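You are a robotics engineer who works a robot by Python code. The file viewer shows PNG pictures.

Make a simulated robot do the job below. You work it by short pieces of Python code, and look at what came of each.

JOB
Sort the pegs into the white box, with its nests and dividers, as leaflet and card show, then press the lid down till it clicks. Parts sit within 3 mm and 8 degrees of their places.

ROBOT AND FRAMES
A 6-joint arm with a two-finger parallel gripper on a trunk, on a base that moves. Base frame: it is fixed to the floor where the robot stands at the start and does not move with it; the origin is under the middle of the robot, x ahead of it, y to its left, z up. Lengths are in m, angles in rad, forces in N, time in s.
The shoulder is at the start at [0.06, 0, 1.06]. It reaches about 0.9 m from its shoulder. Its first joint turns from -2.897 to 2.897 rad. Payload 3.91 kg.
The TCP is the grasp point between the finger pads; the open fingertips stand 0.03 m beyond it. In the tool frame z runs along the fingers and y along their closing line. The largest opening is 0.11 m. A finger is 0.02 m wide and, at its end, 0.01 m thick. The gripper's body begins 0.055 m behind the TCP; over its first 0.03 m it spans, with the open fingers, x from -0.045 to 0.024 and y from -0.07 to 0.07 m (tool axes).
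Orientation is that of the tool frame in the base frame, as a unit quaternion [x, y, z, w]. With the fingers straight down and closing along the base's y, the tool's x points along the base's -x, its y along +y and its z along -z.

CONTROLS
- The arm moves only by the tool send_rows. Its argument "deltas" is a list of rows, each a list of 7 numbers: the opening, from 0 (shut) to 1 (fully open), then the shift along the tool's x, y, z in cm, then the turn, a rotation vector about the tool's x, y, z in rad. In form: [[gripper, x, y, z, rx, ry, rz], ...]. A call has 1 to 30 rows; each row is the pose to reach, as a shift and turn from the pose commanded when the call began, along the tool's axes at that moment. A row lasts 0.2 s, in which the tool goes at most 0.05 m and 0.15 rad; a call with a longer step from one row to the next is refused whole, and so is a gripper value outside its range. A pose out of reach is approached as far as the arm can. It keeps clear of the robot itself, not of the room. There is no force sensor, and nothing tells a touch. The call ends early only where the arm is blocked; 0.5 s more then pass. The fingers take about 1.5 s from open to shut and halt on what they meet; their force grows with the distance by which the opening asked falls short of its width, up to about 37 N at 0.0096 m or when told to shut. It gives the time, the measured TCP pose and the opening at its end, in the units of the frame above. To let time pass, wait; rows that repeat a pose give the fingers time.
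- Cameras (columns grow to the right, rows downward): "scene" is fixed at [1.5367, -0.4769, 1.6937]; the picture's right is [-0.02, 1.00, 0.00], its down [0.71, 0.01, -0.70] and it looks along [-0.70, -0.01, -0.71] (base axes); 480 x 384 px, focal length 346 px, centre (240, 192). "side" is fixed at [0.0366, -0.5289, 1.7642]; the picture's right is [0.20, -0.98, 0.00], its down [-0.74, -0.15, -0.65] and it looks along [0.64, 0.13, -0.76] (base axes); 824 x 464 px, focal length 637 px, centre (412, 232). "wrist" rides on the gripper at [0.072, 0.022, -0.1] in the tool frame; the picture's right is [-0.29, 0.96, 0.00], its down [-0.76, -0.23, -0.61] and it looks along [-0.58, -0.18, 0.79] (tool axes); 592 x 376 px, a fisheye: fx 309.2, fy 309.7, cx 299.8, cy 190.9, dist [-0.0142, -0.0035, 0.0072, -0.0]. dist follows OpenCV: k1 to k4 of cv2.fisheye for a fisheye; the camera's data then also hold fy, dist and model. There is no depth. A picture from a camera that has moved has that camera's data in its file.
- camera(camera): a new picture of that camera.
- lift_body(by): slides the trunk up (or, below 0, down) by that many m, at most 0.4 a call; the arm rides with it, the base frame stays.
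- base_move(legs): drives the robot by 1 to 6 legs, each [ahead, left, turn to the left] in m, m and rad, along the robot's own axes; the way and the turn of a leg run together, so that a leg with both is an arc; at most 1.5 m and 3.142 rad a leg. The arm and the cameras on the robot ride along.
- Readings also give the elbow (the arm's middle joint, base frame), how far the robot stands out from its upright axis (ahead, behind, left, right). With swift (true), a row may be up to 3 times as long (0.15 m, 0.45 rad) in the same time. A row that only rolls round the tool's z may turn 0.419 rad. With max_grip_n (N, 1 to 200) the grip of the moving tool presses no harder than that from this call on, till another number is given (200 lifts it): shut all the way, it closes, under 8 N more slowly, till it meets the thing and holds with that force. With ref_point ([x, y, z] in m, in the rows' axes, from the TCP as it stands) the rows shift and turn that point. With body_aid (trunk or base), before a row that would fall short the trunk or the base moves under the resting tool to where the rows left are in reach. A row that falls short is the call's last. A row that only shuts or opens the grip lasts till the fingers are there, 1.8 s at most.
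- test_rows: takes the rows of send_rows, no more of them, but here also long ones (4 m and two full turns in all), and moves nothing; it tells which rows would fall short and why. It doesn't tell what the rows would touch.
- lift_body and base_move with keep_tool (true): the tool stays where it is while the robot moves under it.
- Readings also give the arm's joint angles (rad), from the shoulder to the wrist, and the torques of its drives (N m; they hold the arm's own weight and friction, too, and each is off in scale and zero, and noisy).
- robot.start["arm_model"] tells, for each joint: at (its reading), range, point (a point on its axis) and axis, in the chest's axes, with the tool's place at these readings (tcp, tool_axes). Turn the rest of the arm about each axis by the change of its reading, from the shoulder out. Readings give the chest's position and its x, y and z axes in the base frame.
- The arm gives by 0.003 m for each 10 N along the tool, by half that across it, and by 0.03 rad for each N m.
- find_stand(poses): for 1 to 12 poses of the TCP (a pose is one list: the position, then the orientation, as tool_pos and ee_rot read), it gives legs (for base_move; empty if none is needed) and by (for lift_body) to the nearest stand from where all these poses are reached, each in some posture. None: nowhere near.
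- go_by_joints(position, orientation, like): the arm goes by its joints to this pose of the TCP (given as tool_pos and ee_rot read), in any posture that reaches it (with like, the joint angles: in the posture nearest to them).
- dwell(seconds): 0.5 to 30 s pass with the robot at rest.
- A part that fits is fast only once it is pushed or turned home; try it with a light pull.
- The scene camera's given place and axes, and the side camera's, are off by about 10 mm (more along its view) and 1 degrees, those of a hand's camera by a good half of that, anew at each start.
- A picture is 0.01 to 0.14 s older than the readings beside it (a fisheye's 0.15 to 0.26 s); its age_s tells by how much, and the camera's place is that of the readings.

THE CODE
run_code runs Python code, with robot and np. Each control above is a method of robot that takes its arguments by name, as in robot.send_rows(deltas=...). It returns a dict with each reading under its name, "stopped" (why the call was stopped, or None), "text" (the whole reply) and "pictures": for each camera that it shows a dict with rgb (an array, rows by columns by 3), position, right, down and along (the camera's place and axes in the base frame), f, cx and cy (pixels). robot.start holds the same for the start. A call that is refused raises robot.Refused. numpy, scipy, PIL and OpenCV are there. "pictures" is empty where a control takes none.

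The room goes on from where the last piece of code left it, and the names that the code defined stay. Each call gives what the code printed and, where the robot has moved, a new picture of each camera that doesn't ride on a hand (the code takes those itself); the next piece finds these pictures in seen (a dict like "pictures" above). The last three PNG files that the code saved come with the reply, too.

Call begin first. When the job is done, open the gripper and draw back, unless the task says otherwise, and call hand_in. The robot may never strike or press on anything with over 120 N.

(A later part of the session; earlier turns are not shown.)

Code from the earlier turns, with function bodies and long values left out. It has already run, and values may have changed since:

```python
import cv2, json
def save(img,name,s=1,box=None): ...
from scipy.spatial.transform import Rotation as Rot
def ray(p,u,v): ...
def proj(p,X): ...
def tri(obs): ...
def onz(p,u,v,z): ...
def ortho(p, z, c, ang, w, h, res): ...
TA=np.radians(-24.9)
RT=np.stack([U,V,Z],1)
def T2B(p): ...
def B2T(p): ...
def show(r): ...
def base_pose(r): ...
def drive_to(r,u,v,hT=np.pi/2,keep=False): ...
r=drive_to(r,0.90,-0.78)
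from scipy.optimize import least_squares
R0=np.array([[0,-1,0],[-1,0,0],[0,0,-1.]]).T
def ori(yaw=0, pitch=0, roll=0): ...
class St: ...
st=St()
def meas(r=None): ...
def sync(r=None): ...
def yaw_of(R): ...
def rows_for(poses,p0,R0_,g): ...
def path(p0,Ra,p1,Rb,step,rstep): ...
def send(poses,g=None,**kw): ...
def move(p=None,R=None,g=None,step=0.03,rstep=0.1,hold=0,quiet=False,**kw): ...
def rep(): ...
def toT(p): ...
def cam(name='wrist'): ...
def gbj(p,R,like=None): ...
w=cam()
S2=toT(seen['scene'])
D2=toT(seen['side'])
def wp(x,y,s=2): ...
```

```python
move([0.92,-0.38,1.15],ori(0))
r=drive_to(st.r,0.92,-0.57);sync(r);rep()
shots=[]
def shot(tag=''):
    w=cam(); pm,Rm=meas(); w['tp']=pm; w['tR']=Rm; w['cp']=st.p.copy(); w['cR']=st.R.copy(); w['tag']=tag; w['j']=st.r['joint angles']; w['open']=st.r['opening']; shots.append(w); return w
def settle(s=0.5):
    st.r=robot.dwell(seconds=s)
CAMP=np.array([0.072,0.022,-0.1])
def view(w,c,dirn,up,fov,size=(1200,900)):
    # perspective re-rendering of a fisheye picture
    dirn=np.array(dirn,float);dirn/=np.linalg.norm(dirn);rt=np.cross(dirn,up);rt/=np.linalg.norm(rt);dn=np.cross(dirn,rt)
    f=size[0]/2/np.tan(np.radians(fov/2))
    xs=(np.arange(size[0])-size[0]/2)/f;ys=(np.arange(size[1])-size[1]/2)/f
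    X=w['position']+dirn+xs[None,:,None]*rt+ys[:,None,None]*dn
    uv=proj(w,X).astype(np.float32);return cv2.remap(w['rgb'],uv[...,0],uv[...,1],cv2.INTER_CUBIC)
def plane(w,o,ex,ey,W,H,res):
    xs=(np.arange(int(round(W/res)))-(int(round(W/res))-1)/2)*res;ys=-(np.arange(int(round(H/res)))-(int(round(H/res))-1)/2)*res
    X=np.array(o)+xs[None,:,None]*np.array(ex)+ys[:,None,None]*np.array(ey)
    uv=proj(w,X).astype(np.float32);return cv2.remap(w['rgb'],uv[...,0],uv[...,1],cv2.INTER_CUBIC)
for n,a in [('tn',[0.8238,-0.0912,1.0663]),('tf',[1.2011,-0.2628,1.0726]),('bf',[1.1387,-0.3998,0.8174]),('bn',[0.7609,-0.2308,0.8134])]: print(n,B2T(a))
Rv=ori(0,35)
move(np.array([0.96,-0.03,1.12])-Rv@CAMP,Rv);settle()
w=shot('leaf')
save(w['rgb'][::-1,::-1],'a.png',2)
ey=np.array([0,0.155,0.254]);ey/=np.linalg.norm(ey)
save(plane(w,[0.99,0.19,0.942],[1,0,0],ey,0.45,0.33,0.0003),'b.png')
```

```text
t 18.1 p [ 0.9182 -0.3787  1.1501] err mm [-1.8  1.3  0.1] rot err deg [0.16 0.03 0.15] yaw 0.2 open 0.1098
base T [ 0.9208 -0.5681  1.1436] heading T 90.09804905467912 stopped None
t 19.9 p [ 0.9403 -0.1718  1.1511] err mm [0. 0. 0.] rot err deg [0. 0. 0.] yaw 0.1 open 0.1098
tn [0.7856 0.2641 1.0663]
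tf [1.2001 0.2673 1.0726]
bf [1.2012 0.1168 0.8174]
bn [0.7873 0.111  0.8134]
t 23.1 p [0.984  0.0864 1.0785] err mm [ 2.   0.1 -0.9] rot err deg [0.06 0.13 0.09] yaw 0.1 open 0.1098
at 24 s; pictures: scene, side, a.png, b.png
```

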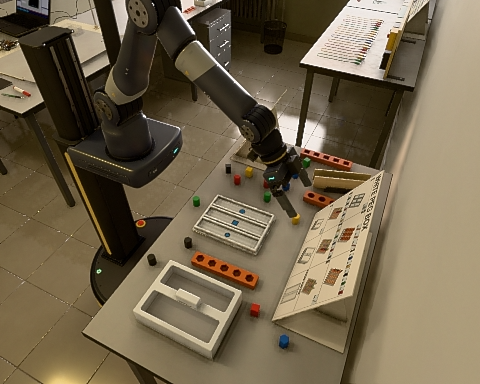

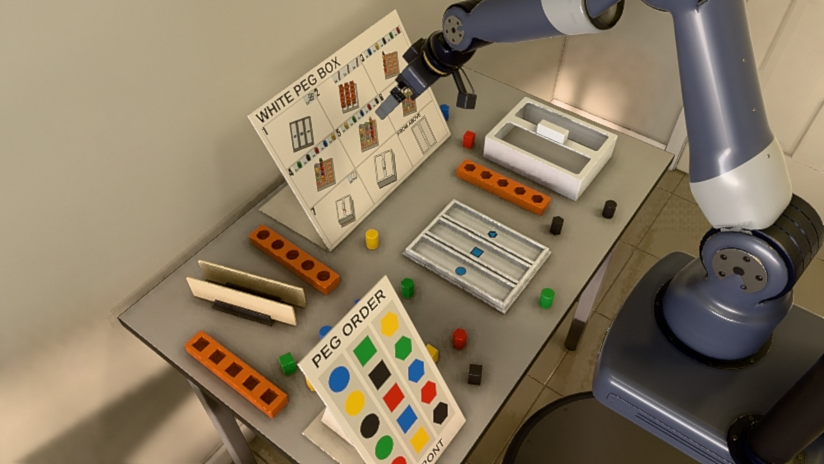

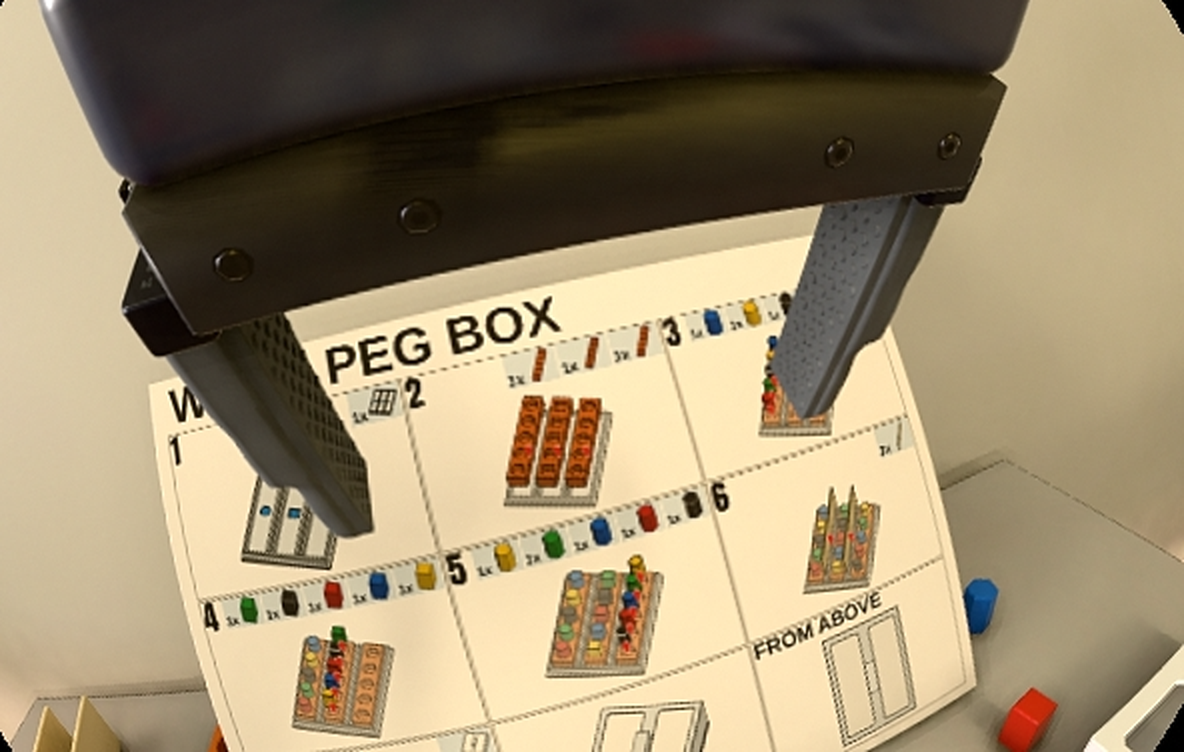

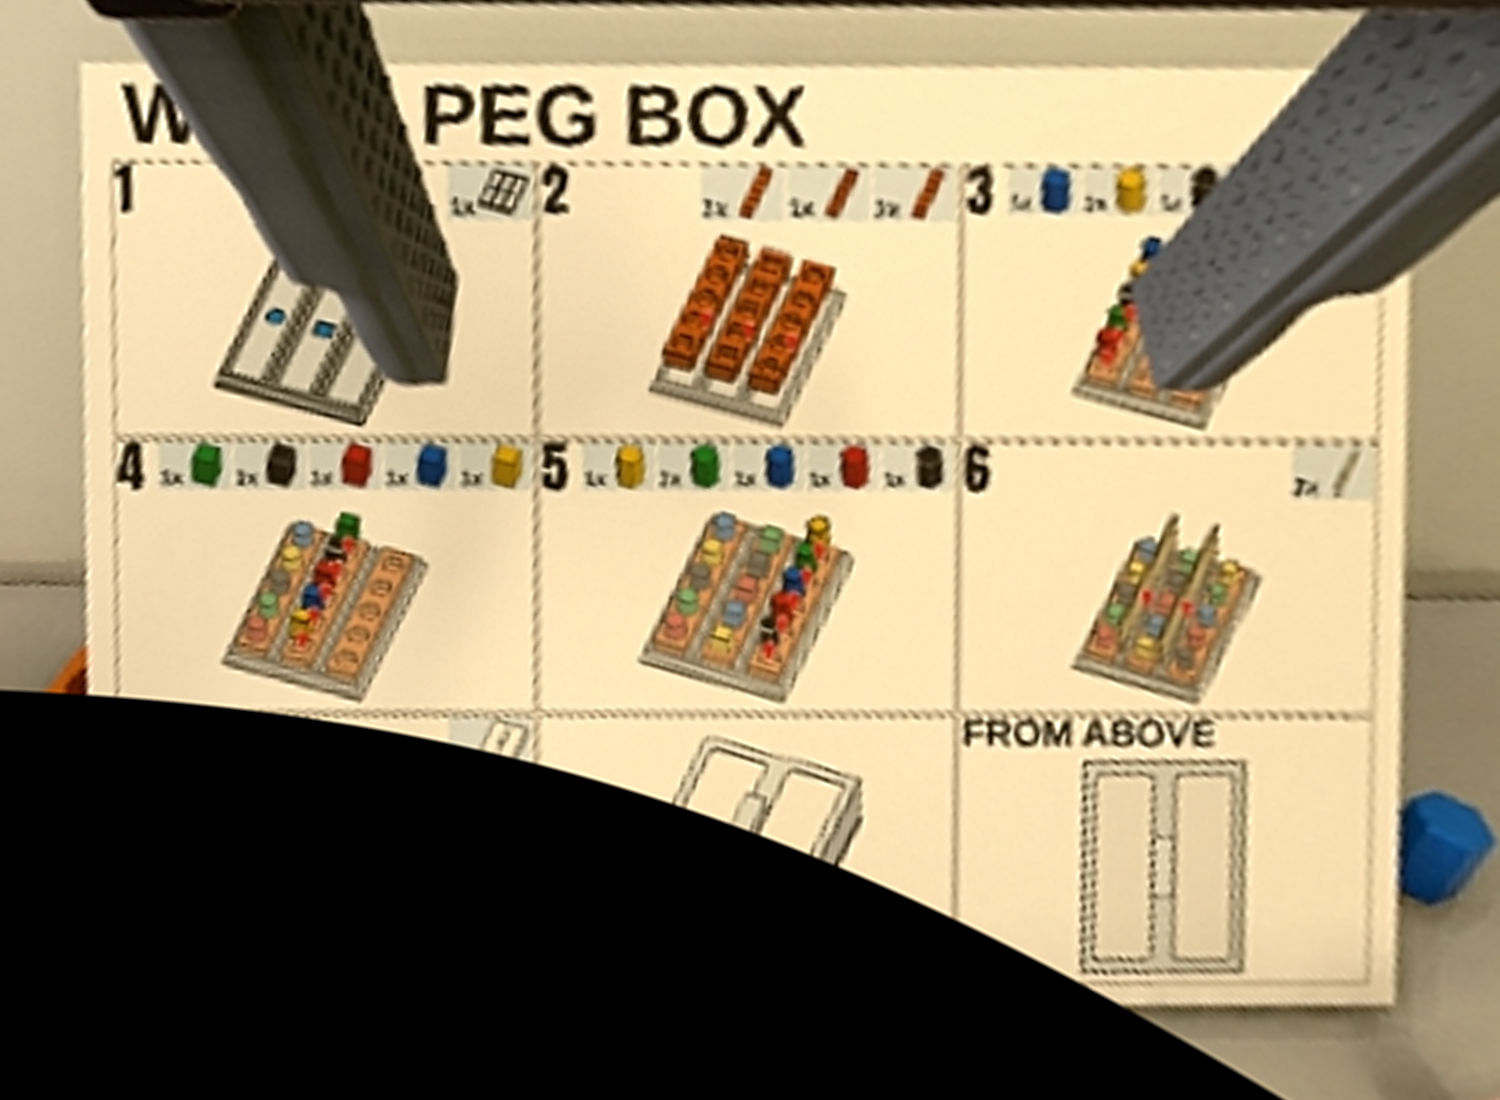

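```python
Rv=ori(0,30)
move(np.array([0.93,-0.06,1.02])-Rv@CAMP,Rv);settle()
w=shot('leaf')
save(plane(w,[0.99,0.19,0.942],[1,0,0],ey,0.45,0.33,0.0003),'a.png')
move([0.95,-0.08,1.02],ori(0,0))
def lookpose(target,dist,yaw,pitch=0,roll=0,off=22):
    R=ori(yaw,pitch,roll)
    d=R@np.array([-np.sin(np.radians(off)),-0.12,np.cos(np.radians(off))]);d/=np.linalg.norm(d)
    return np.array(target)-d*dist-R@CAMP,R
BOX=np.array([0.946,-0.112,0.816])
for dist,yaw,pitch,roll in [(0.30,0,0,0),(0.22,0,0,0),(0.24,45,0,0),(0.24,90,0,0),(0.30,90,-15,0),(0.26,130,0,0),(0.26,60,15,0)]:
    p,R=lookpose(BOX,dist,yaw,pitch,roll)
    move(p,R);settle();w=shot('cal')
save(shots[3]['rgb'][::-1,::-1],'b.png',2)
save(shots[5]['rgb'][::-1,::-1],'c.png',2)
```

```text
t 24.8 p [0.9514 0.0535 0.9697] err mm [-0.6  1.1  0.3] rot err deg [0.1  0.12 0.24] yaw 0.2 open 0.1098
t 27.6 p [ 0.9505 -0.0787  1.0201] err mm [0.5 1.3 0.1] rot err deg [-0.03  0.16  0.09] yaw 0.1 open 0.1098
t 28.6 p [ 0.9334 -0.1505  0.9919] err mm [ 1.2  1.1 -0.3] rot err deg [ 0.19 -0.12  0.15] yaw 0.1 open 0.1098
t 30.2 p [ 0.9409 -0.1211  0.9185] err mm [-0.9  0.7 -0. ] rot err deg [ 0.06  0.1  -0.01] yaw -0.0 open 0.1098
t 32.7 p [ 0.9532 -0.1277  0.936 ] err mm [-0.4  1.1 -0.9] rot err deg [-0.32  0.17  0.01] yaw 45.0 open 0.1098
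t 35.1 p [ 0.9639 -0.1162  0.9365] err mm [ 0.6  2.4 -0.4] rot err deg [-0.25  0.06  0.3 ] yaw 90.3 open 0.1098
t 36.8 p [ 0.9393 -0.123   0.9969] err mm [0.7 2.7 0.5] rot err deg [ 0.06 -0.17 -0.02] yaw 90.0 open 0.1098
t 39.3 p [ 0.971  -0.102   0.9545] err mm [ 0.3  1.  -0.9] rot err deg [-0.13 -0.22  0.3 ] yaw 130.3 open 0.1098
t 42.9 p [ 0.9943 -0.148   0.9442] err mm [ 0.9  1.7 -0. ] rot err deg [-0.26 -0.2   0.03] yaw 60.0 open 0.1098
at 43 s; pictures: scene, side, a.png, b.png, c.png
```

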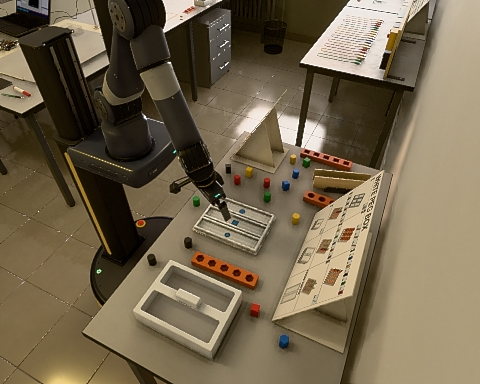

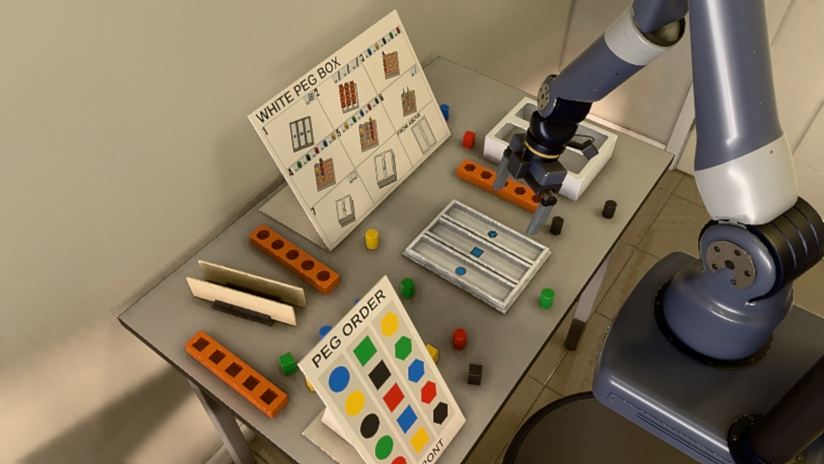

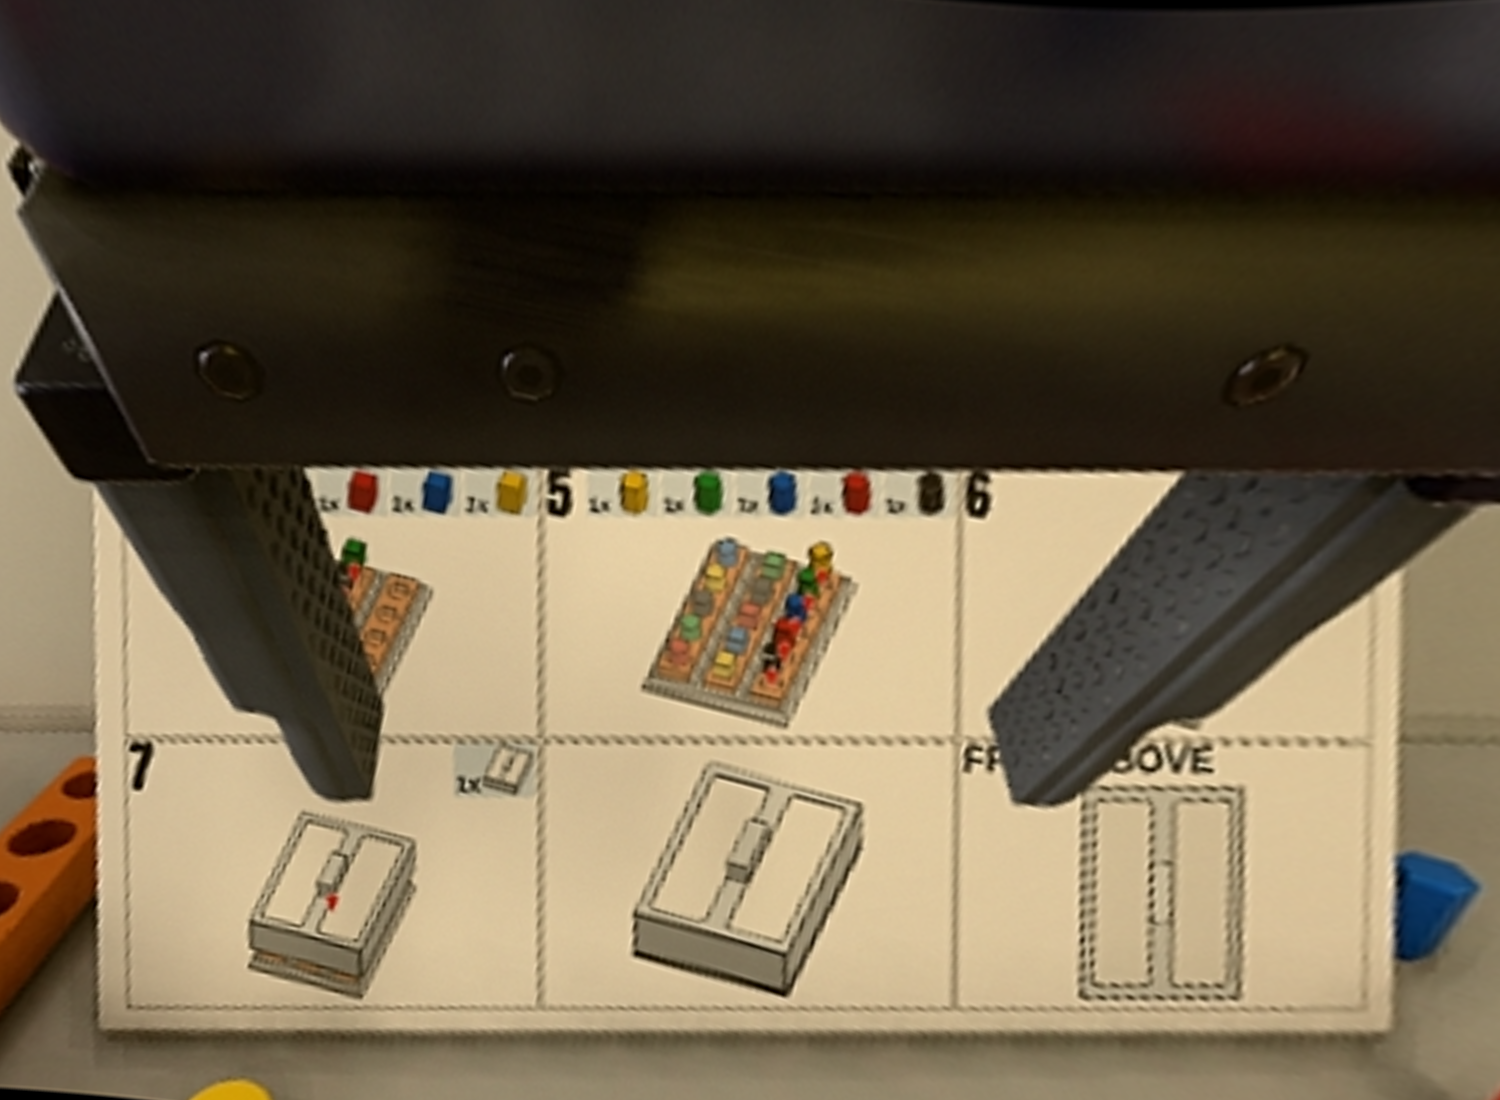

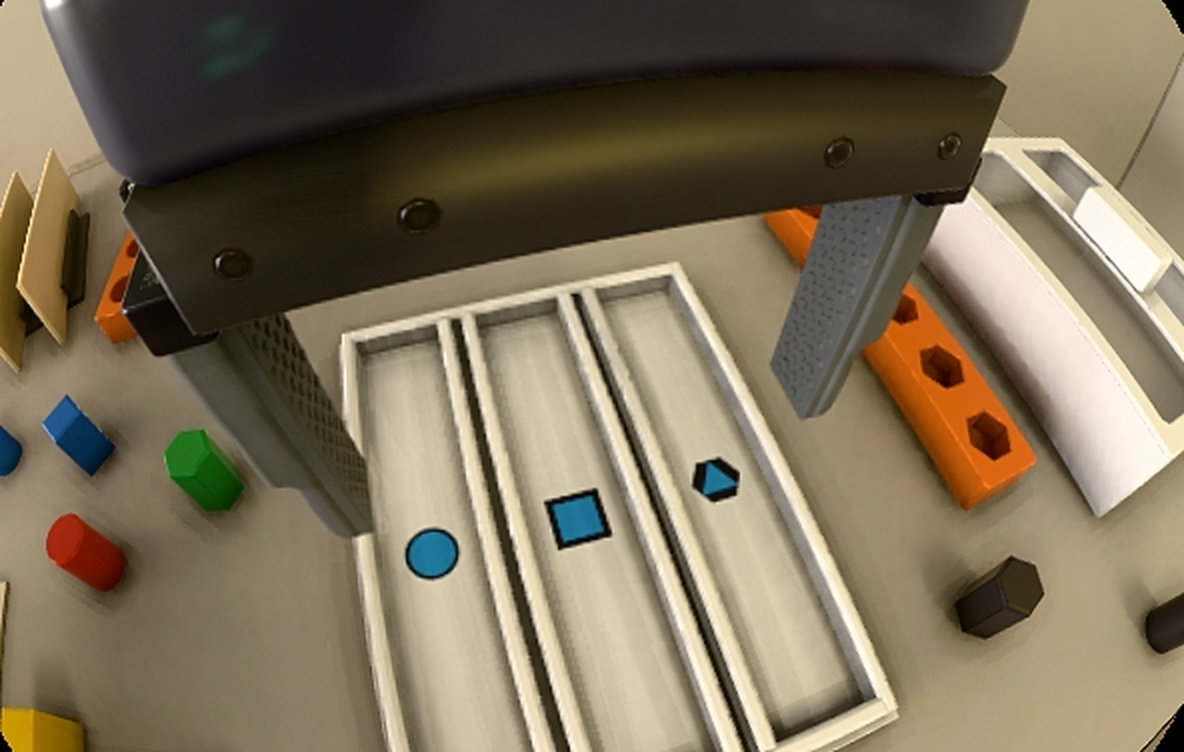

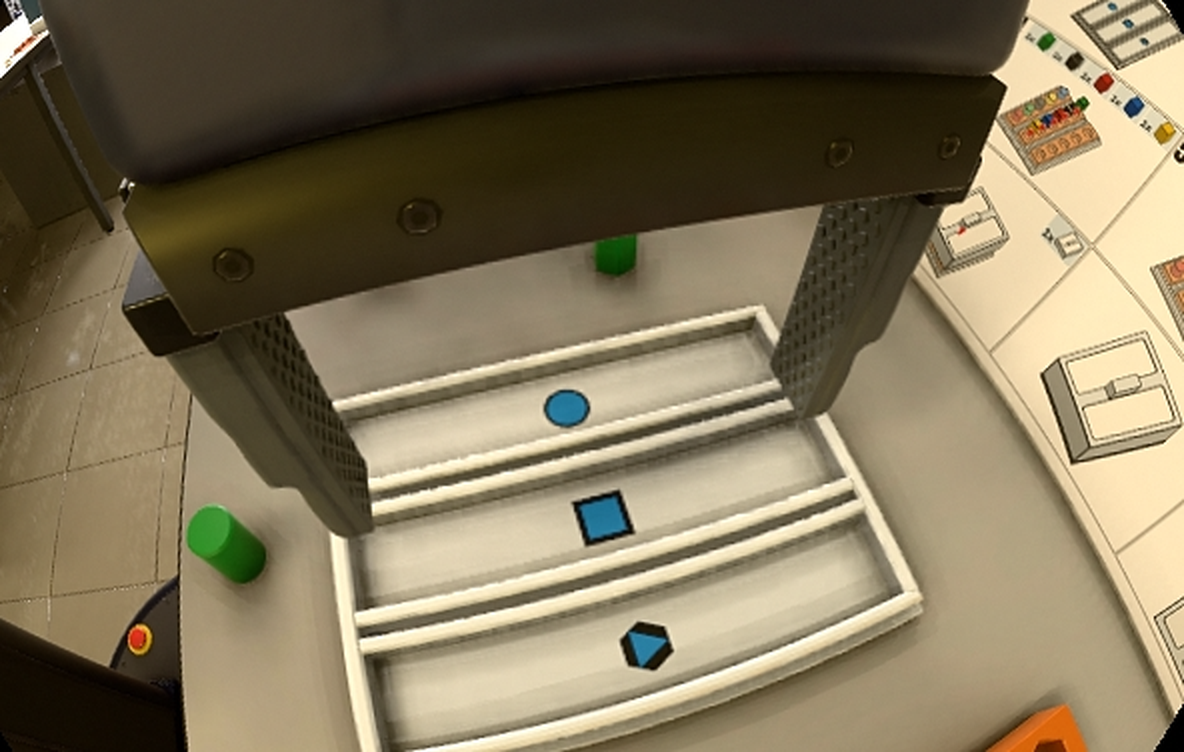

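```python
for tgt,dist,yaw,pitch,roll,off in [(BOX,0.20,30,0,0,30),(BOX,0.20,0,0,0,12),(BOX,0.26,0,20,0,25),(BOX,0.26,0,-15,0,25),(BOX,0.26,0,0,15,25),(BOX,0.26,0,0,-15,25),(BOX,0.36,-20,0,0,30),(BOX,0.21,-45,0,0,28),(BOX,0.22,-90,0,0,24),(BOX,0.30,-90,-12,0,22),(BOX,0.24,-130,0,0,22),(BOX,0.24,-165,0,0,22),(BOX,0.28,-60,12,0,22),(BOX,0.19,0,0,0,28)]:
    p,R=lookpose(tgt,dist,yaw,pitch,roll,off)
    p[2]=max(p[2],0.885)
    move(p,R);settle();w=shot('cal')
for w in shots:
    Rc=np.stack([w['right'],w['down'],w['along']],1)
    print(w['tR'].T@(w['position']-w['tp']), Rot.from_matrix(w['tR'].T@Rc).as_rotvec(), w['j'])
```

```text
t 44.9 p [ 0.9579 -0.1355  0.8872] err mm [-0.2  1.1 -0.8] rot err deg [0.03 0.11 0.25] yaw 30.3 open 0.1098
t 46.9 p [ 0.9445 -0.0804  0.911 ] err mm [0.3 0.9 0.8] rot err deg [-0.1   0.06 -0.26] yaw -0.3 open 0.1098
t 48.8 p [ 0.9395 -0.1739  0.9263] err mm [ 2.5 18.8 -2.9] rot err deg [-3.18 -0.33 -0.25] yaw -0.2 open 0.1098
t 51.2 p [ 0.9398 -0.0927  0.9489] err mm [ 2.8 20.4 -6.1] rot err deg [-3.2  -0.26  0.03] yaw 0.0 open 0.1098
t 53.6 p [ 0.9055 -0.1306  0.938 ] err mm [ 2.8 18.5 -5.1] rot err deg [-3.43  0.   -0.19] yaw 0.7 open 0.1098
t 55.8 p [ 0.975  -0.1291  0.9435] err mm [ 3.  20.  -4.2] rot err deg [-3.22 -0.3  -0.31] yaw -1.2 open 0.1098
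t 57.9 p [ 0.8909 -0.1824  1.0229] err mm [ 1.  22.8 -2.6] rot err deg [-3.31 -0.39 -0.39] yaw -20.4 open 0.1098
t 60.2 p [ 0.9284 -0.1123  0.8932] err mm [ 2.8 15.9 -6.9] rot err deg [-3.45 -0.46 -0.18] yaw -45.1 open 0.1098
t 62.7 p [ 0.9332 -0.0906  0.9084] err mm [ 4.  17.2 -7.1] rot err deg [-3.41 -0.52 -0.42] yaw -90.4 open 0.1098
t 64.2 p [ 0.9458 -0.074   0.9882] err mm [ 1.8 24.3 -8.4] rot err deg [-3.22 -0.12  0.02] yaw -90.0 open 0.1098
t 66.7 p [ 0.9385 -0.0771  0.9299] err mm [ 1.5 18.7 -7. ] rot err deg [-3.19 -0.5  -0.1 ] yaw -130.1 open 0.1098
t 69.0 p [ 0.9505 -0.0761  0.9272] err mm [ 2.6 17.5 -9.7] rot err deg [-3.37 -0.45 -0.49] yaw -165.5 open 0.1098
t 73.6 p [ 0.8865 -0.1162  0.9572] err mm [ 1.9 18.  -6.4] rot err deg [-3.04 -0.36  0.25] yaw -59.7 open 0.1098
t 76.7 p [ 0.9479 -0.114   0.8797] err mm [ 2.5 14.6 -5.3] rot err deg [-3.3  -0.48 -0.26] yaw -0.2 open 0.1098
[ 0.0713  0.0237 -0.101 ] [-0.4487 -0.6056  1.7891] [0.133, 0.686, 0.0, 1.421, 0.187, 0.431, -0.278]
[ 0.0725  0.0203 -0.1001] [-0.4448 -0.6085  1.7906] [0.07, 0.834, 0.0, 1.548, 0.155, 0.237, -0.211]
[ 0.0719  0.0231 -0.1005] [-0.4485 -0.6085  1.7911] [0.033, 0.543, 0.0, 1.89, 0.002, 0.707, -0.037]
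[ 0.0727  0.0204 -0.1005] [-0.4508 -0.6069  1.7852] [0.056, 0.78, 0.0, 1.801, 0.002, 0.56, -0.058]
[ 0.0723  0.0212 -0.1006] [-0.4475 -0.6083  1.7908] [0.087, 0.726, 0.0, 1.819, -0.002, 0.6, -0.867]
[ 0.0709  0.0225 -0.1015] [-0.4505 -0.6052  1.791 ] [0.11, 0.74, 0.0, 1.78, 0.0, 0.625, -1.682]
[ 0.0717  0.0226 -0.099 ] [-0.4513 -0.6091  1.7894] [-0.087, 0.599, 0.0, 1.798, -0.368, 0.801, -1.216]
[ 0.0715  0.0214 -0.1001] [-0.4495 -0.6044  1.7878] [0.12, 0.721, 0.0, 1.726, -0.007, 0.695, -2.386]
[ 0.0729  0.0246 -0.0985] [-0.4523 -0.6096  1.7881] [0.344, 0.684, 0.0, 1.916, 0.503, 0.552, -1.824]
[ 0.0731  0.0214 -0.1001] [-0.4514 -0.609   1.7912] [0.103, 0.848, 0.0, 1.836, 0.005, 0.457, -0.634]
[ 0.0723  0.0218 -0.0994] [-0.4482 -0.6067  1.79  ] [0.058, 0.859, 0.0, 1.653, 0.002, 0.63, -0.058]
[ 0.0726  0.0217 -0.1017] [-0.4483 -0.6057  1.7903] [0.063, 0.656, 0.0, 2.168, 0.396, 0.028, -0.454]
[ 0.0726  0.0222 -0.0996] [-0.4491 -0.6055  1.7902] [0.038, 0.874, 0.0, 1.473, -0.016, 1.108, -0.028]
[ 0.0724  0.0234 -0.1004] [-0.4526 -0.608   1.7903] [-0.173, 0.757, 0.0, 1.778, -0.37, 0.744, 0.463]
[ 0.0724  0.0222 -0.1001] [-0.4468 -0.6068  1.7904] [0.265, 0.754, 0.0, 1.752, 0.333, 0.78, -0.504]
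[ 0.0706  0.0217 -0.101 ] [-0.4512 -0.6069  1.7895] [-0.089, 0.431, 0.0, 1.929, 0.002, 0.841, 0.442]
[ 0.0723  0.0218 -0.1007] [-0.4534 -0.6085  1.7924] [0.016, 0.874, 0.0, 1.723, -0.014, 0.604, 0.785]
[ 0.0729  0.0206 -0.0999] [-0.4503 -0.6026  1.7913] [0.023, 0.866, 0.0, 1.655, -0.016, 0.679, 1.566]
[ 0.0709  0.0194 -0.0999] [-0.4498 -0.6084  1.7896] [0.154, 0.73, 0.0, 1.578, 0.244, 0.937, 1.269]
[ 0.0689  0.0227 -0.0992] [-0.4487 -0.6077  1.7881] [0.04, 0.836, 0.0, 1.609, -0.014, 0.75, 2.241]
[ 0.0714  0.0209 -0.101 ] [-0.4489 -0.6073  1.7887] [0.065, 0.841, 0.0, 1.599, -0.014, 0.761, 2.833]
[ 0.0705  0.0224 -0.1009] [-0.4484 -0.6083  1.7928] [-0.182, 0.691, 0.0, 1.796, -0.314, 0.66, 1.477]
[ 0.0712  0.0217 -0.0996] [-0.4522 -0.6082  1.791 ] [0.065, 0.909, 0.0, 1.719, -0.021, 0.569, -0.038]
at 77 s; pictures: scene, side
```

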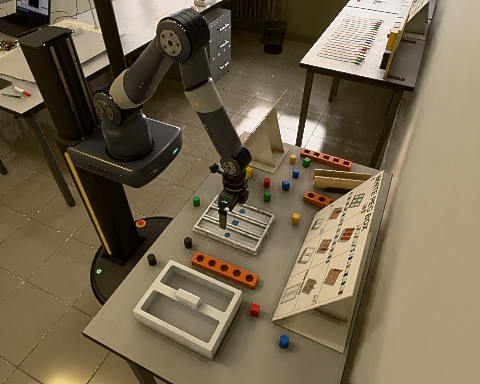

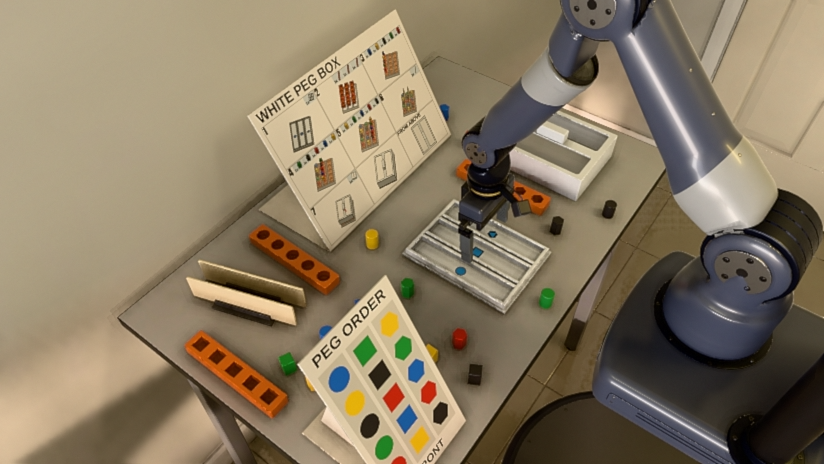

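```python
def send(poses,g=None,tol=0.005,**kw):
    if g is not None: st.g=g
    for i in range(0,len(poses),30):
        ch=poses[i:i+30]
        r=robot.send_rows(deltas=rows_for(ch,st.p,st.R,st.g),**kw)
        st.r=r
        extra=[l for l in r['text'].split('\n') if not l.startswith(('time:','tool_pos','ee_rot','opening:','joint ','elbow:','trunk travel','robot x','stands out','chest '))]
        if extra: print('TEXT:',extra)
        if r['stopped']:
            print('STOPPED',r['stopped']); sync(); raise RuntimeError('stopped: '+str(r['stopped']))
        st.p,st.R=ch[-1][0].copy(),ch[-1][1].copy()
        pm,Rm=meas()
        if np.linalg.norm(pm-st.p)>tol or Rot.from_matrix(Rm@st.R.T).magnitude()>tol*4:
            rep(); raise RuntimeError('pose differs from the command')
    return st.r
sync(); move([0.946,-0.11,0.98],ori(0))
CR=Rot.from_matrix([w['tR'].T@np.stack([w['right'],w['down'],w['along']],1) for w in shots]).mean().as_matrix()
CP=np.mean([w['tR'].T@(w['position']-w['tp']) for w in shots],0)
print(CR,CP)
def ortho(p,z,c,W,H,res): return plane(p,[c[0],c[1],z],[1,0,0],[0,1,0],W,H,res)
MK=np.array([[0.890,-0.112,0.816],[0.946,-0.112,0.816],[1.002,-0.112,0.816]])
def find_marks(w,MK,res=0.0002,W=0.05):
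    out={};ims=[]
    for k,m in enumerate(MK):
        im=ortho(w,m[2],m,W,W,res); f=im.astype(float)
        red=f[...,0]; bg=np.percentile(red,60)
        mask=(red<0.55*bg).astype(np.uint8)
        n,lab,stt,cen=cv2.connectedComponentsWithStats(mask)
        best=None;N=im.shape[0]
        for i in range(1,n):
            x,y,ww,hh,a=stt[i]
            if x>0 and y>0 and x+ww<N and y+hh<N and 200e-6<a*res*res<600e-6 and 0.75<ww/hh<1.33:
                best=i
        im=im.copy()
        if best:
            c=cen[best]; X=m+np.array([(c[0]-(N-1)/2)*res,-(c[1]-(N-1)/2)*res,0])
            out[k]=proj(w,X); cv2.circle(im,(int(c[0]),int(c[1])),3,(255,0,0),-1)
        ims.append(im)
    return out,np.hstack(ims)
cal=[w for w in shots if w['tag']=='cal'];ims=[]
for w in cal:
    w['marks'],im=find_marks(w,MK);ims.append(cv2.resize(im,None,fx=0.5,fy=0.5,interpolation=cv2.INTER_AREA))
save(np.vstack([np.hstack(ims[i:i+3]) for i in range(0,21,3)]),'a.png')
```

```text
TEXT: ["joints allow a turn about the tool's z of: [2.967, -2.793]"]
t 78.5 p [ 0.9459 -0.1096  0.9792] err mm [-0.1  0.4 -0.8] rot err deg [-0.32  0.34  0.15] yaw 0.1 open 0.1098
[[-0.2905 -0.7596 -0.5819]
 [ 0.9569 -0.2304 -0.177 ]
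 [ 0.0004 -0.6082  0.7938]] [ 0.0718  0.0219 -0.1002]
at 78 s; pictures: scene, side, a.png
```

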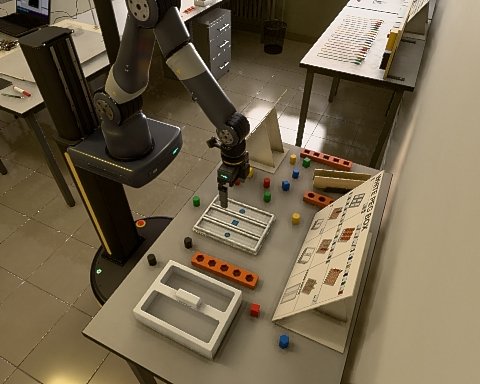

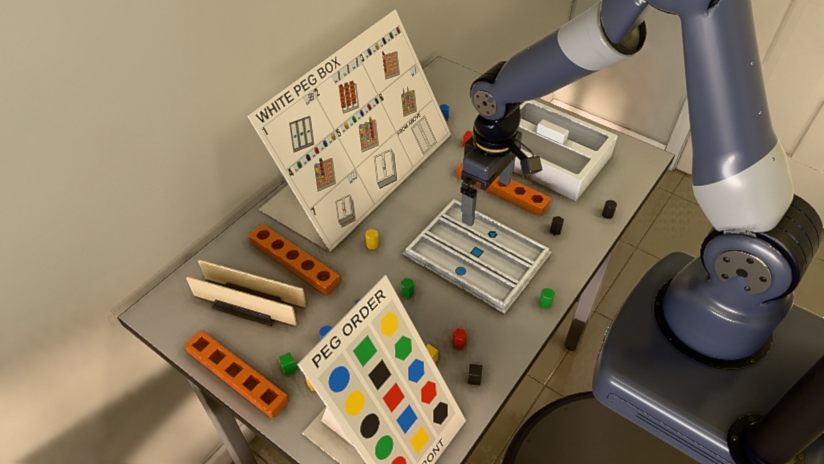

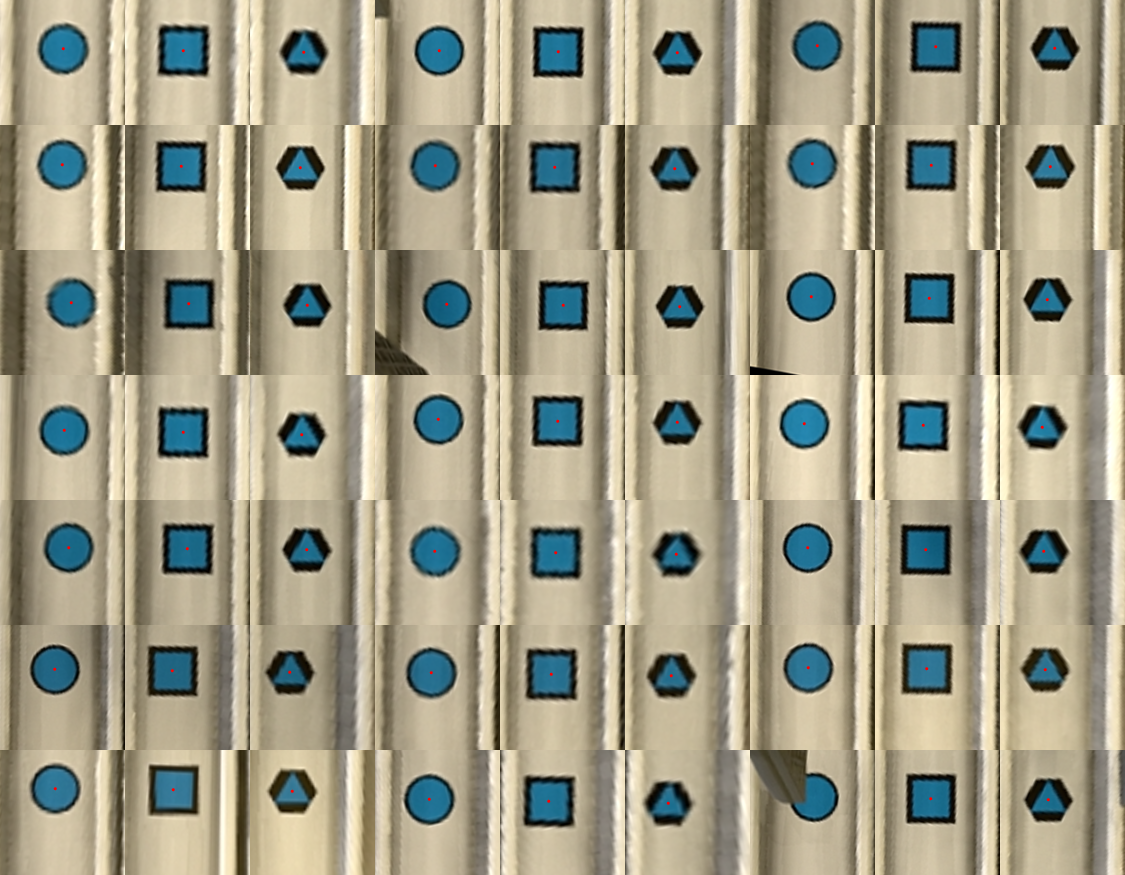

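```python
AM=robot.start['arm_model']
def fk(j,r):
    R=np.eye(3);t=np.zeros(3);pts=[]
    for k in range(7):
        a=np.array(AM['axis'][k]);pt=np.array(AM['point'][k])
        pts.append(R@pt+t)
        if np.linalg.norm(a)<0.5: continue
        Rk=Rot.from_rotvec(a/np.linalg.norm(a)*(j[k]-AM['at'][k])).as_matrix()
        t=R@(pt-Rk@pt)+t;R=R@Rk
    p=R@np.array(AM['tcp'])+t;Rt=R@Rot.from_matrix(np.array(AM['tool_axes']).T).as_matrix()
    Rc=Rot.from_matrix(np.array(r['chest axes']).T).as_matrix();c=np.array(r['chest position'])
    return RT.T@(Rc@p+c),RT.T@Rc@Rt,[RT.T@(Rc@q+c) for q in pts]
def campose(w):
    Rc=Rot.from_matrix(np.stack([w['right'],w['down'],w['along']],1)).as_matrix();Rt=Rc@CR.T
    return w['position']-Rt@CP,Rt
def mkcam(w,p,R,cp,cR):
    q={k:w[k] for k in ('rgb','f','fy','cx','cy','dist','model')};Rc=R@cR
    q['position']=p+R@cp;q['right'],q['down'],q['along']=Rc.T;return q
def avgpose(ps):
    return np.mean([p for p,R in ps],0),Rot.from_matrix([R for p,R in ps]).mean().as_matrix()
def fitcal(poses,ws,label):
    def res(x):
        cp=CP+x[:3];cR=Rot.from_rotvec(x[3:6]).as_matrix()@CR;M=x[6:].reshape(3,3);o=[]
        for w,(p,R) in zip(ws,poses):
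            q=mkcam(w,p,R,cp,cR)
            for k,uv in w['marks'].items(): o+=list((proj(q,M[k])-uv)*np.linalg.norm(M[k]-q['position'])/309*1000)
        return np.array(o)
    s=least_squares(res,np.r_[np.zeros(6),MK.ravel()])
    print(label,'rms mm %.2f'%np.sqrt(np.mean(s.fun**2)),'dp',s.x[:3]*1000,'drot',np.degrees(s.x[3:6]));print('   ',s.x[6:])
    return s
A=[(w['tp'],w['tR']) for w in cal];B=[campose(w) for w in cal];F=[fk(w['j'],st.r)[:2] for w in cal]
fitcal(A,cal,'tool');fitcal(B,cal,'cam');fitcal(F,cal,'fk');AB=[avgpose([a,b]) for a,b in zip(A,B)];fitcal(AB,cal,'avg')
# commanded poses, with a rigid offset per stretch
def rigid(cmd,ms):
    dR=Rot.from_matrix([m[1]@c[1].T for c,m in zip(cmd,ms)]).mean().as_matrix()
    dt=np.mean([m[0]-dR@c[0] for c,m in zip(cmd,ms)],0)
    return [(dR@c[0]+dt,dR@c[1]) for c in cmd]
C=[(w['cp'],w['cR']) for w in cal];C=rigid(C[:9],AB[:9])+rigid(C[9:],AB[9:])
fitcal(C,cal,'cmd')
for a,c,f in zip(AB,C,F): print((a[0]-c[0])*1000,np.degrees(Rot.from_matrix(a[1]@c[1].T).as_rotvec()),(f[0]-c[0])*1000,np.degrees(Rot.from_matrix(f[1]@c[1].T).as_rotvec()))
```

```text
tool rms mm 0.68 dp [ 4.54    0.2304 -3.1906] drot [-0.1597 -0.4108 -1.0372]
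    [ 0.8861 -0.105   0.8087  0.9424 -0.1047  0.8087  0.9987 -0.1044  0.8088]
cam rms mm 0.65 dp [ 1.5473  0.2716 -0.5365] drot [-0.2328  0.017  -0.5774]
    [ 0.887  -0.1053  0.8082  0.9426 -0.1054  0.8083  0.9981 -0.1055  0.8083]
fk rms mm 0.38 dp [ 4.2465  1.9507 -4.481 ] drot [-0.0011 -0.2681 -0.5072]
    [ 0.8856 -0.1043  0.8082  0.9421 -0.1044  0.8083  0.9986 -0.1046  0.8083]
avg rms mm 0.47 dp [ 3.0388  0.2605 -1.8624] drot [-0.1947 -0.1968 -0.808 ]
    [ 0.8866 -0.1052  0.8084  0.9425 -0.105   0.8085  0.9984 -0.105   0.8085]
cmd rms mm 0.46 dp [ 1.9498  0.227  -4.2248] drot [-0.271   0.0593 -0.6439]
    [ 0.8866 -0.1051  0.8103  0.9425 -0.1051  0.8104  0.9983 -0.1052  0.8104]
[0.3655 0.0669 0.1586] [ 0.1368  0.0842 -0.0041] [-0.9699  0.9544 -0.984 ] [0.1195 0.0497 0.1321]
[-0.394  -0.8829  0.771 ] [0.1594 0.0872 0.0146] [-0.5341  0.2411 -0.4712] [0.0631 0.0372 0.0075]
[-0.1705  0.2843 -0.3493] [-0.247   0.0249 -0.2025] [-0.3533  0.8376 -0.9148] [-0.1741 -0.07   -0.2246]
[-0.2055  0.9417  0.5427] [-0.1146  0.0859  0.0748] [-0.2987  1.0084  0.19  ] [-0.1685 -0.0001  0.0588]
[0.2966 1.2143 0.1335] [ 0.1369 -0.0975 -0.0146] [ 0.6588  1.5824 -0.5797] [ 0.1523 -0.0448 -0.1529]
[-0.3039 -0.1509 -0.4379] [ 0.054  -0.1939  0.0472] [-0.997   0.5348 -0.7485] [-0.0276 -0.2735  0.1306]
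[ 0.1878 -0.7092 -0.6801] [-0.092  -0.1386  0.1015] [ 0.1315  0.402  -0.9303] [-0.0544 -0.1096  0.0342]
[ 0.2116 -0.2632 -0.5911] [0.0198 0.0838 0.1002] [-0.2278  0.3799 -0.677 ] [0.0726 0.101  0.1569]
[ 0.0124 -0.501   0.4526] [-0.0533  0.064  -0.1173] [ 0.2492  1.0956 -0.2567] [ 0.0063  0.0469 -0.1027]
[ 0.2366  0.0717 -0.1691] [ 0.0211 -0.0179 -0.0933] [-0.4906  0.1187 -1.3877] [-0.071  -0.094   0.0025]
[0.1453 0.6795 0.5935] [0.1938 0.0931 0.115 ] [-0.8226  1.1958  0.3091] [0.2322 0.1118 0.2363]
[-0.5103 -0.1717  0.1133] [-0.1008  0.3378 -0.0374] [-0.0993  0.3013 -0.1453] [ 0.0017  0.2743 -0.1357]
[0.4712 0.9076 0.6681] [ 0.0665 -0.0898 -0.1651] [-0.4733  1.2025  0.084 ] [ 0.1891 -0.1928 -0.2416]
[-0.4812 -0.1425 -0.1183] [-0.1049  0.0056 -0.1096] [-1.0979  0.5622 -0.9085] [-0.1921  0.035  -0.0542]
[-0.0745 -0.1688 -0.2364] [-0.1628 -0.0877  0.0494] [-0.2602  0.2328 -1.4539] [-0.2029 -0.1432  0.0351]
[ 0.6546 -0.2951 -0.2384] [-0.0455 -0.1575 -0.117 ] [-0.1817 -0.342  -1.5424] [-0.1494 -0.2461 -0.0544]
[ 0.0178  1.3374 -0.8225] [-0.0088  0.2788  0.1722] [ 0.4273  1.0897 -2.3083] [-0.1085  0.1407  0.176 ]
[ 0.2058 -0.0034  0.0576] [ 0.0444 -0.1549  0.2626] [-0.4309  1.0197 -0.8829] [ 0.1275 -0.1583  0.1665]
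[-0.4684 -0.8517 -0.811 ] [-0.106  -0.1198 -0.1416] [-0.4463 -0.3178 -1.0244] [-0.2236 -0.0863 -0.1923]
[ 0.1238 -1.3238  0.2886] [0.1763 0.0626 0.1994] [-0.052   0.4599 -0.5215] [0.2231 0.1104 0.0569]
[-0.3208 -0.0392  0.6748] [ 0.0265 -0.1504 -0.1345] [-0.0663  0.833  -0.2446] [ 0.0027 -0.1994 -0.2579]
at 78 s; pictures: none, as the robot has not moved
```

```python
def send(poses,g=None,tol=0.005,**kw):
    if g is not None: st.g=g
    for i in range(0,len(poses),30):
        ch=poses[i:i+30]
        r=robot.send_rows(deltas=rows_for(ch,st.p,st.R,st.g),**kw)
        st.r=r
        extra=[l for l in r['text'].split('\n') if not l.startswith(('time:','tool_pos','ee_rot','opening:','joint ','joints allow','elbow:','trunk travel','robot x','stands out','chest '))]
        if extra: print('TEXT:',extra)
        if r['stopped']:
            print('STOPPED',r['stopped']); sync(); raise RuntimeError('stopped: '+str(r['stopped']))
        st.p,st.R=ch[-1][0].copy(),ch[-1][1].copy()
        pm,Rm=meas()
        if np.linalg.norm(pm-st.p)>tol or Rot.from_matrix(Rm@st.R.T).magnitude()>tol*4:
            rep(); raise RuntimeError('pose differs from the command')
    return st.r
for w in shots: w['rd']=st.r   # same stand
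def shot(tag=''):
    w=cam(); pm,Rm=meas(); w['tp']=pm; w['tR']=Rm; w['cp']=st.p.copy(); w['cR']=st.R.copy(); w['tag']=tag; w['j']=st.r['joint angles']; w['open']=st.r['opening']; w['rd']={k:v for k,v in st.r.items() if k!='pictures'}; shots.append(w); return w
for p,yaw,pitch in [([0.95,-0.06,1.05],0,12),([0.99,-0.02,1.02],20,15),([0.92,-0.02,1.02],-35,15),([0.95,0.0,0.96],0,10),([0.93,-0.04,0.98],-70,5),([1.0,-0.04,0.98],70,5),([0.95,-0.02,1.12],-10,15),([0.95,-0.08,1.12],10,8)]:
    move(p,ori(yaw,pitch));settle();shot('cal2')
LO=np.array([0.99,0.19,0.942])
# mask of the gripper in the wrist picture
stack=np.stack([w['rgb'].astype(float).mean(2) for w in shots])
poly=np.array([(0,0),(0,0)])
gm=np.zeros((376,592),np.uint8)
pl=[(30,0),(1035,0),(1022,70),(1012,90),(985,205),(945,215),(890,345),(862,360),(832,420),(800,425),(765,375),(812,212),(292,320),(375,460),(380,538),(335,545),(295,495),(265,490),(165,362),(148,362),(115,305),(120,240),(112,190),(70,130)]
cv2.fillPoly(gm,[np.array([wp(x,y) for x,y in pl]).round().astype(np.int32)],1)
gm=cv2.dilate(gm,np.ones((5,5),np.uint8))
ims=[plane(w,LO,[1,0,0],ey,0.45,0.33,0.001) for w in shots[-8:]]
save(np.vstack([np.hstack(ims[:3]),np.hstack(ims[3:6]),np.hstack(ims[6:]+[ims[0]])]),'a.png')
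```

```text
t 79.7 p [ 0.9511 -0.0604  1.0482] err mm [ 1.1 -0.4 -1.8] rot err deg [0.17 0.25 0.2 ] yaw 0.2 open 0.1098
t 81.5 p [ 0.9917 -0.0198  1.0196] err mm [ 1.7  0.2 -0.4] rot err deg [-0.11  0.39 -0.03] yaw 20.0 open 0.1098
t 84.3 p [ 0.92   -0.0198  1.0184] err mm [ 0.   0.2 -1.6] rot err deg [ 0.16 -0.01  0.09] yaw -34.9 open 0.1098
t 86.7 p [0.9496 0.0014 0.9592] err mm [-0.4  1.4 -0.8] rot err deg [ 0.05  0.4  -0.08] yaw -0.1 open 0.1098
t 90.1 p [ 0.9307 -0.039   0.9794] err mm [ 0.7  1.  -0.6] rot err deg [ 0.1  -0.01  0.2 ] yaw -69.8 open 0.1098
t 95.9 p [ 1.0007 -0.0402  0.9792] err mm [ 0.7 -0.2 -0.8] rot err deg [ 0.05 -0.04  0.34] yaw 70.3 open 0.1098
t 99.8 p [ 0.9516 -0.0193  1.1194] err mm [ 1.6  0.7 -0.6] rot err deg [ 0.16 -0.06  0.2 ] yaw -9.8 open 0.1098
t 102.2 p [ 0.9516 -0.079   1.1178] err mm [ 1.6  1.  -2.2] rot err deg [0.21 0.46 0.19] yaw 10.2 open 0.1098
at 103 s; pictures: scene, side, a.png
```

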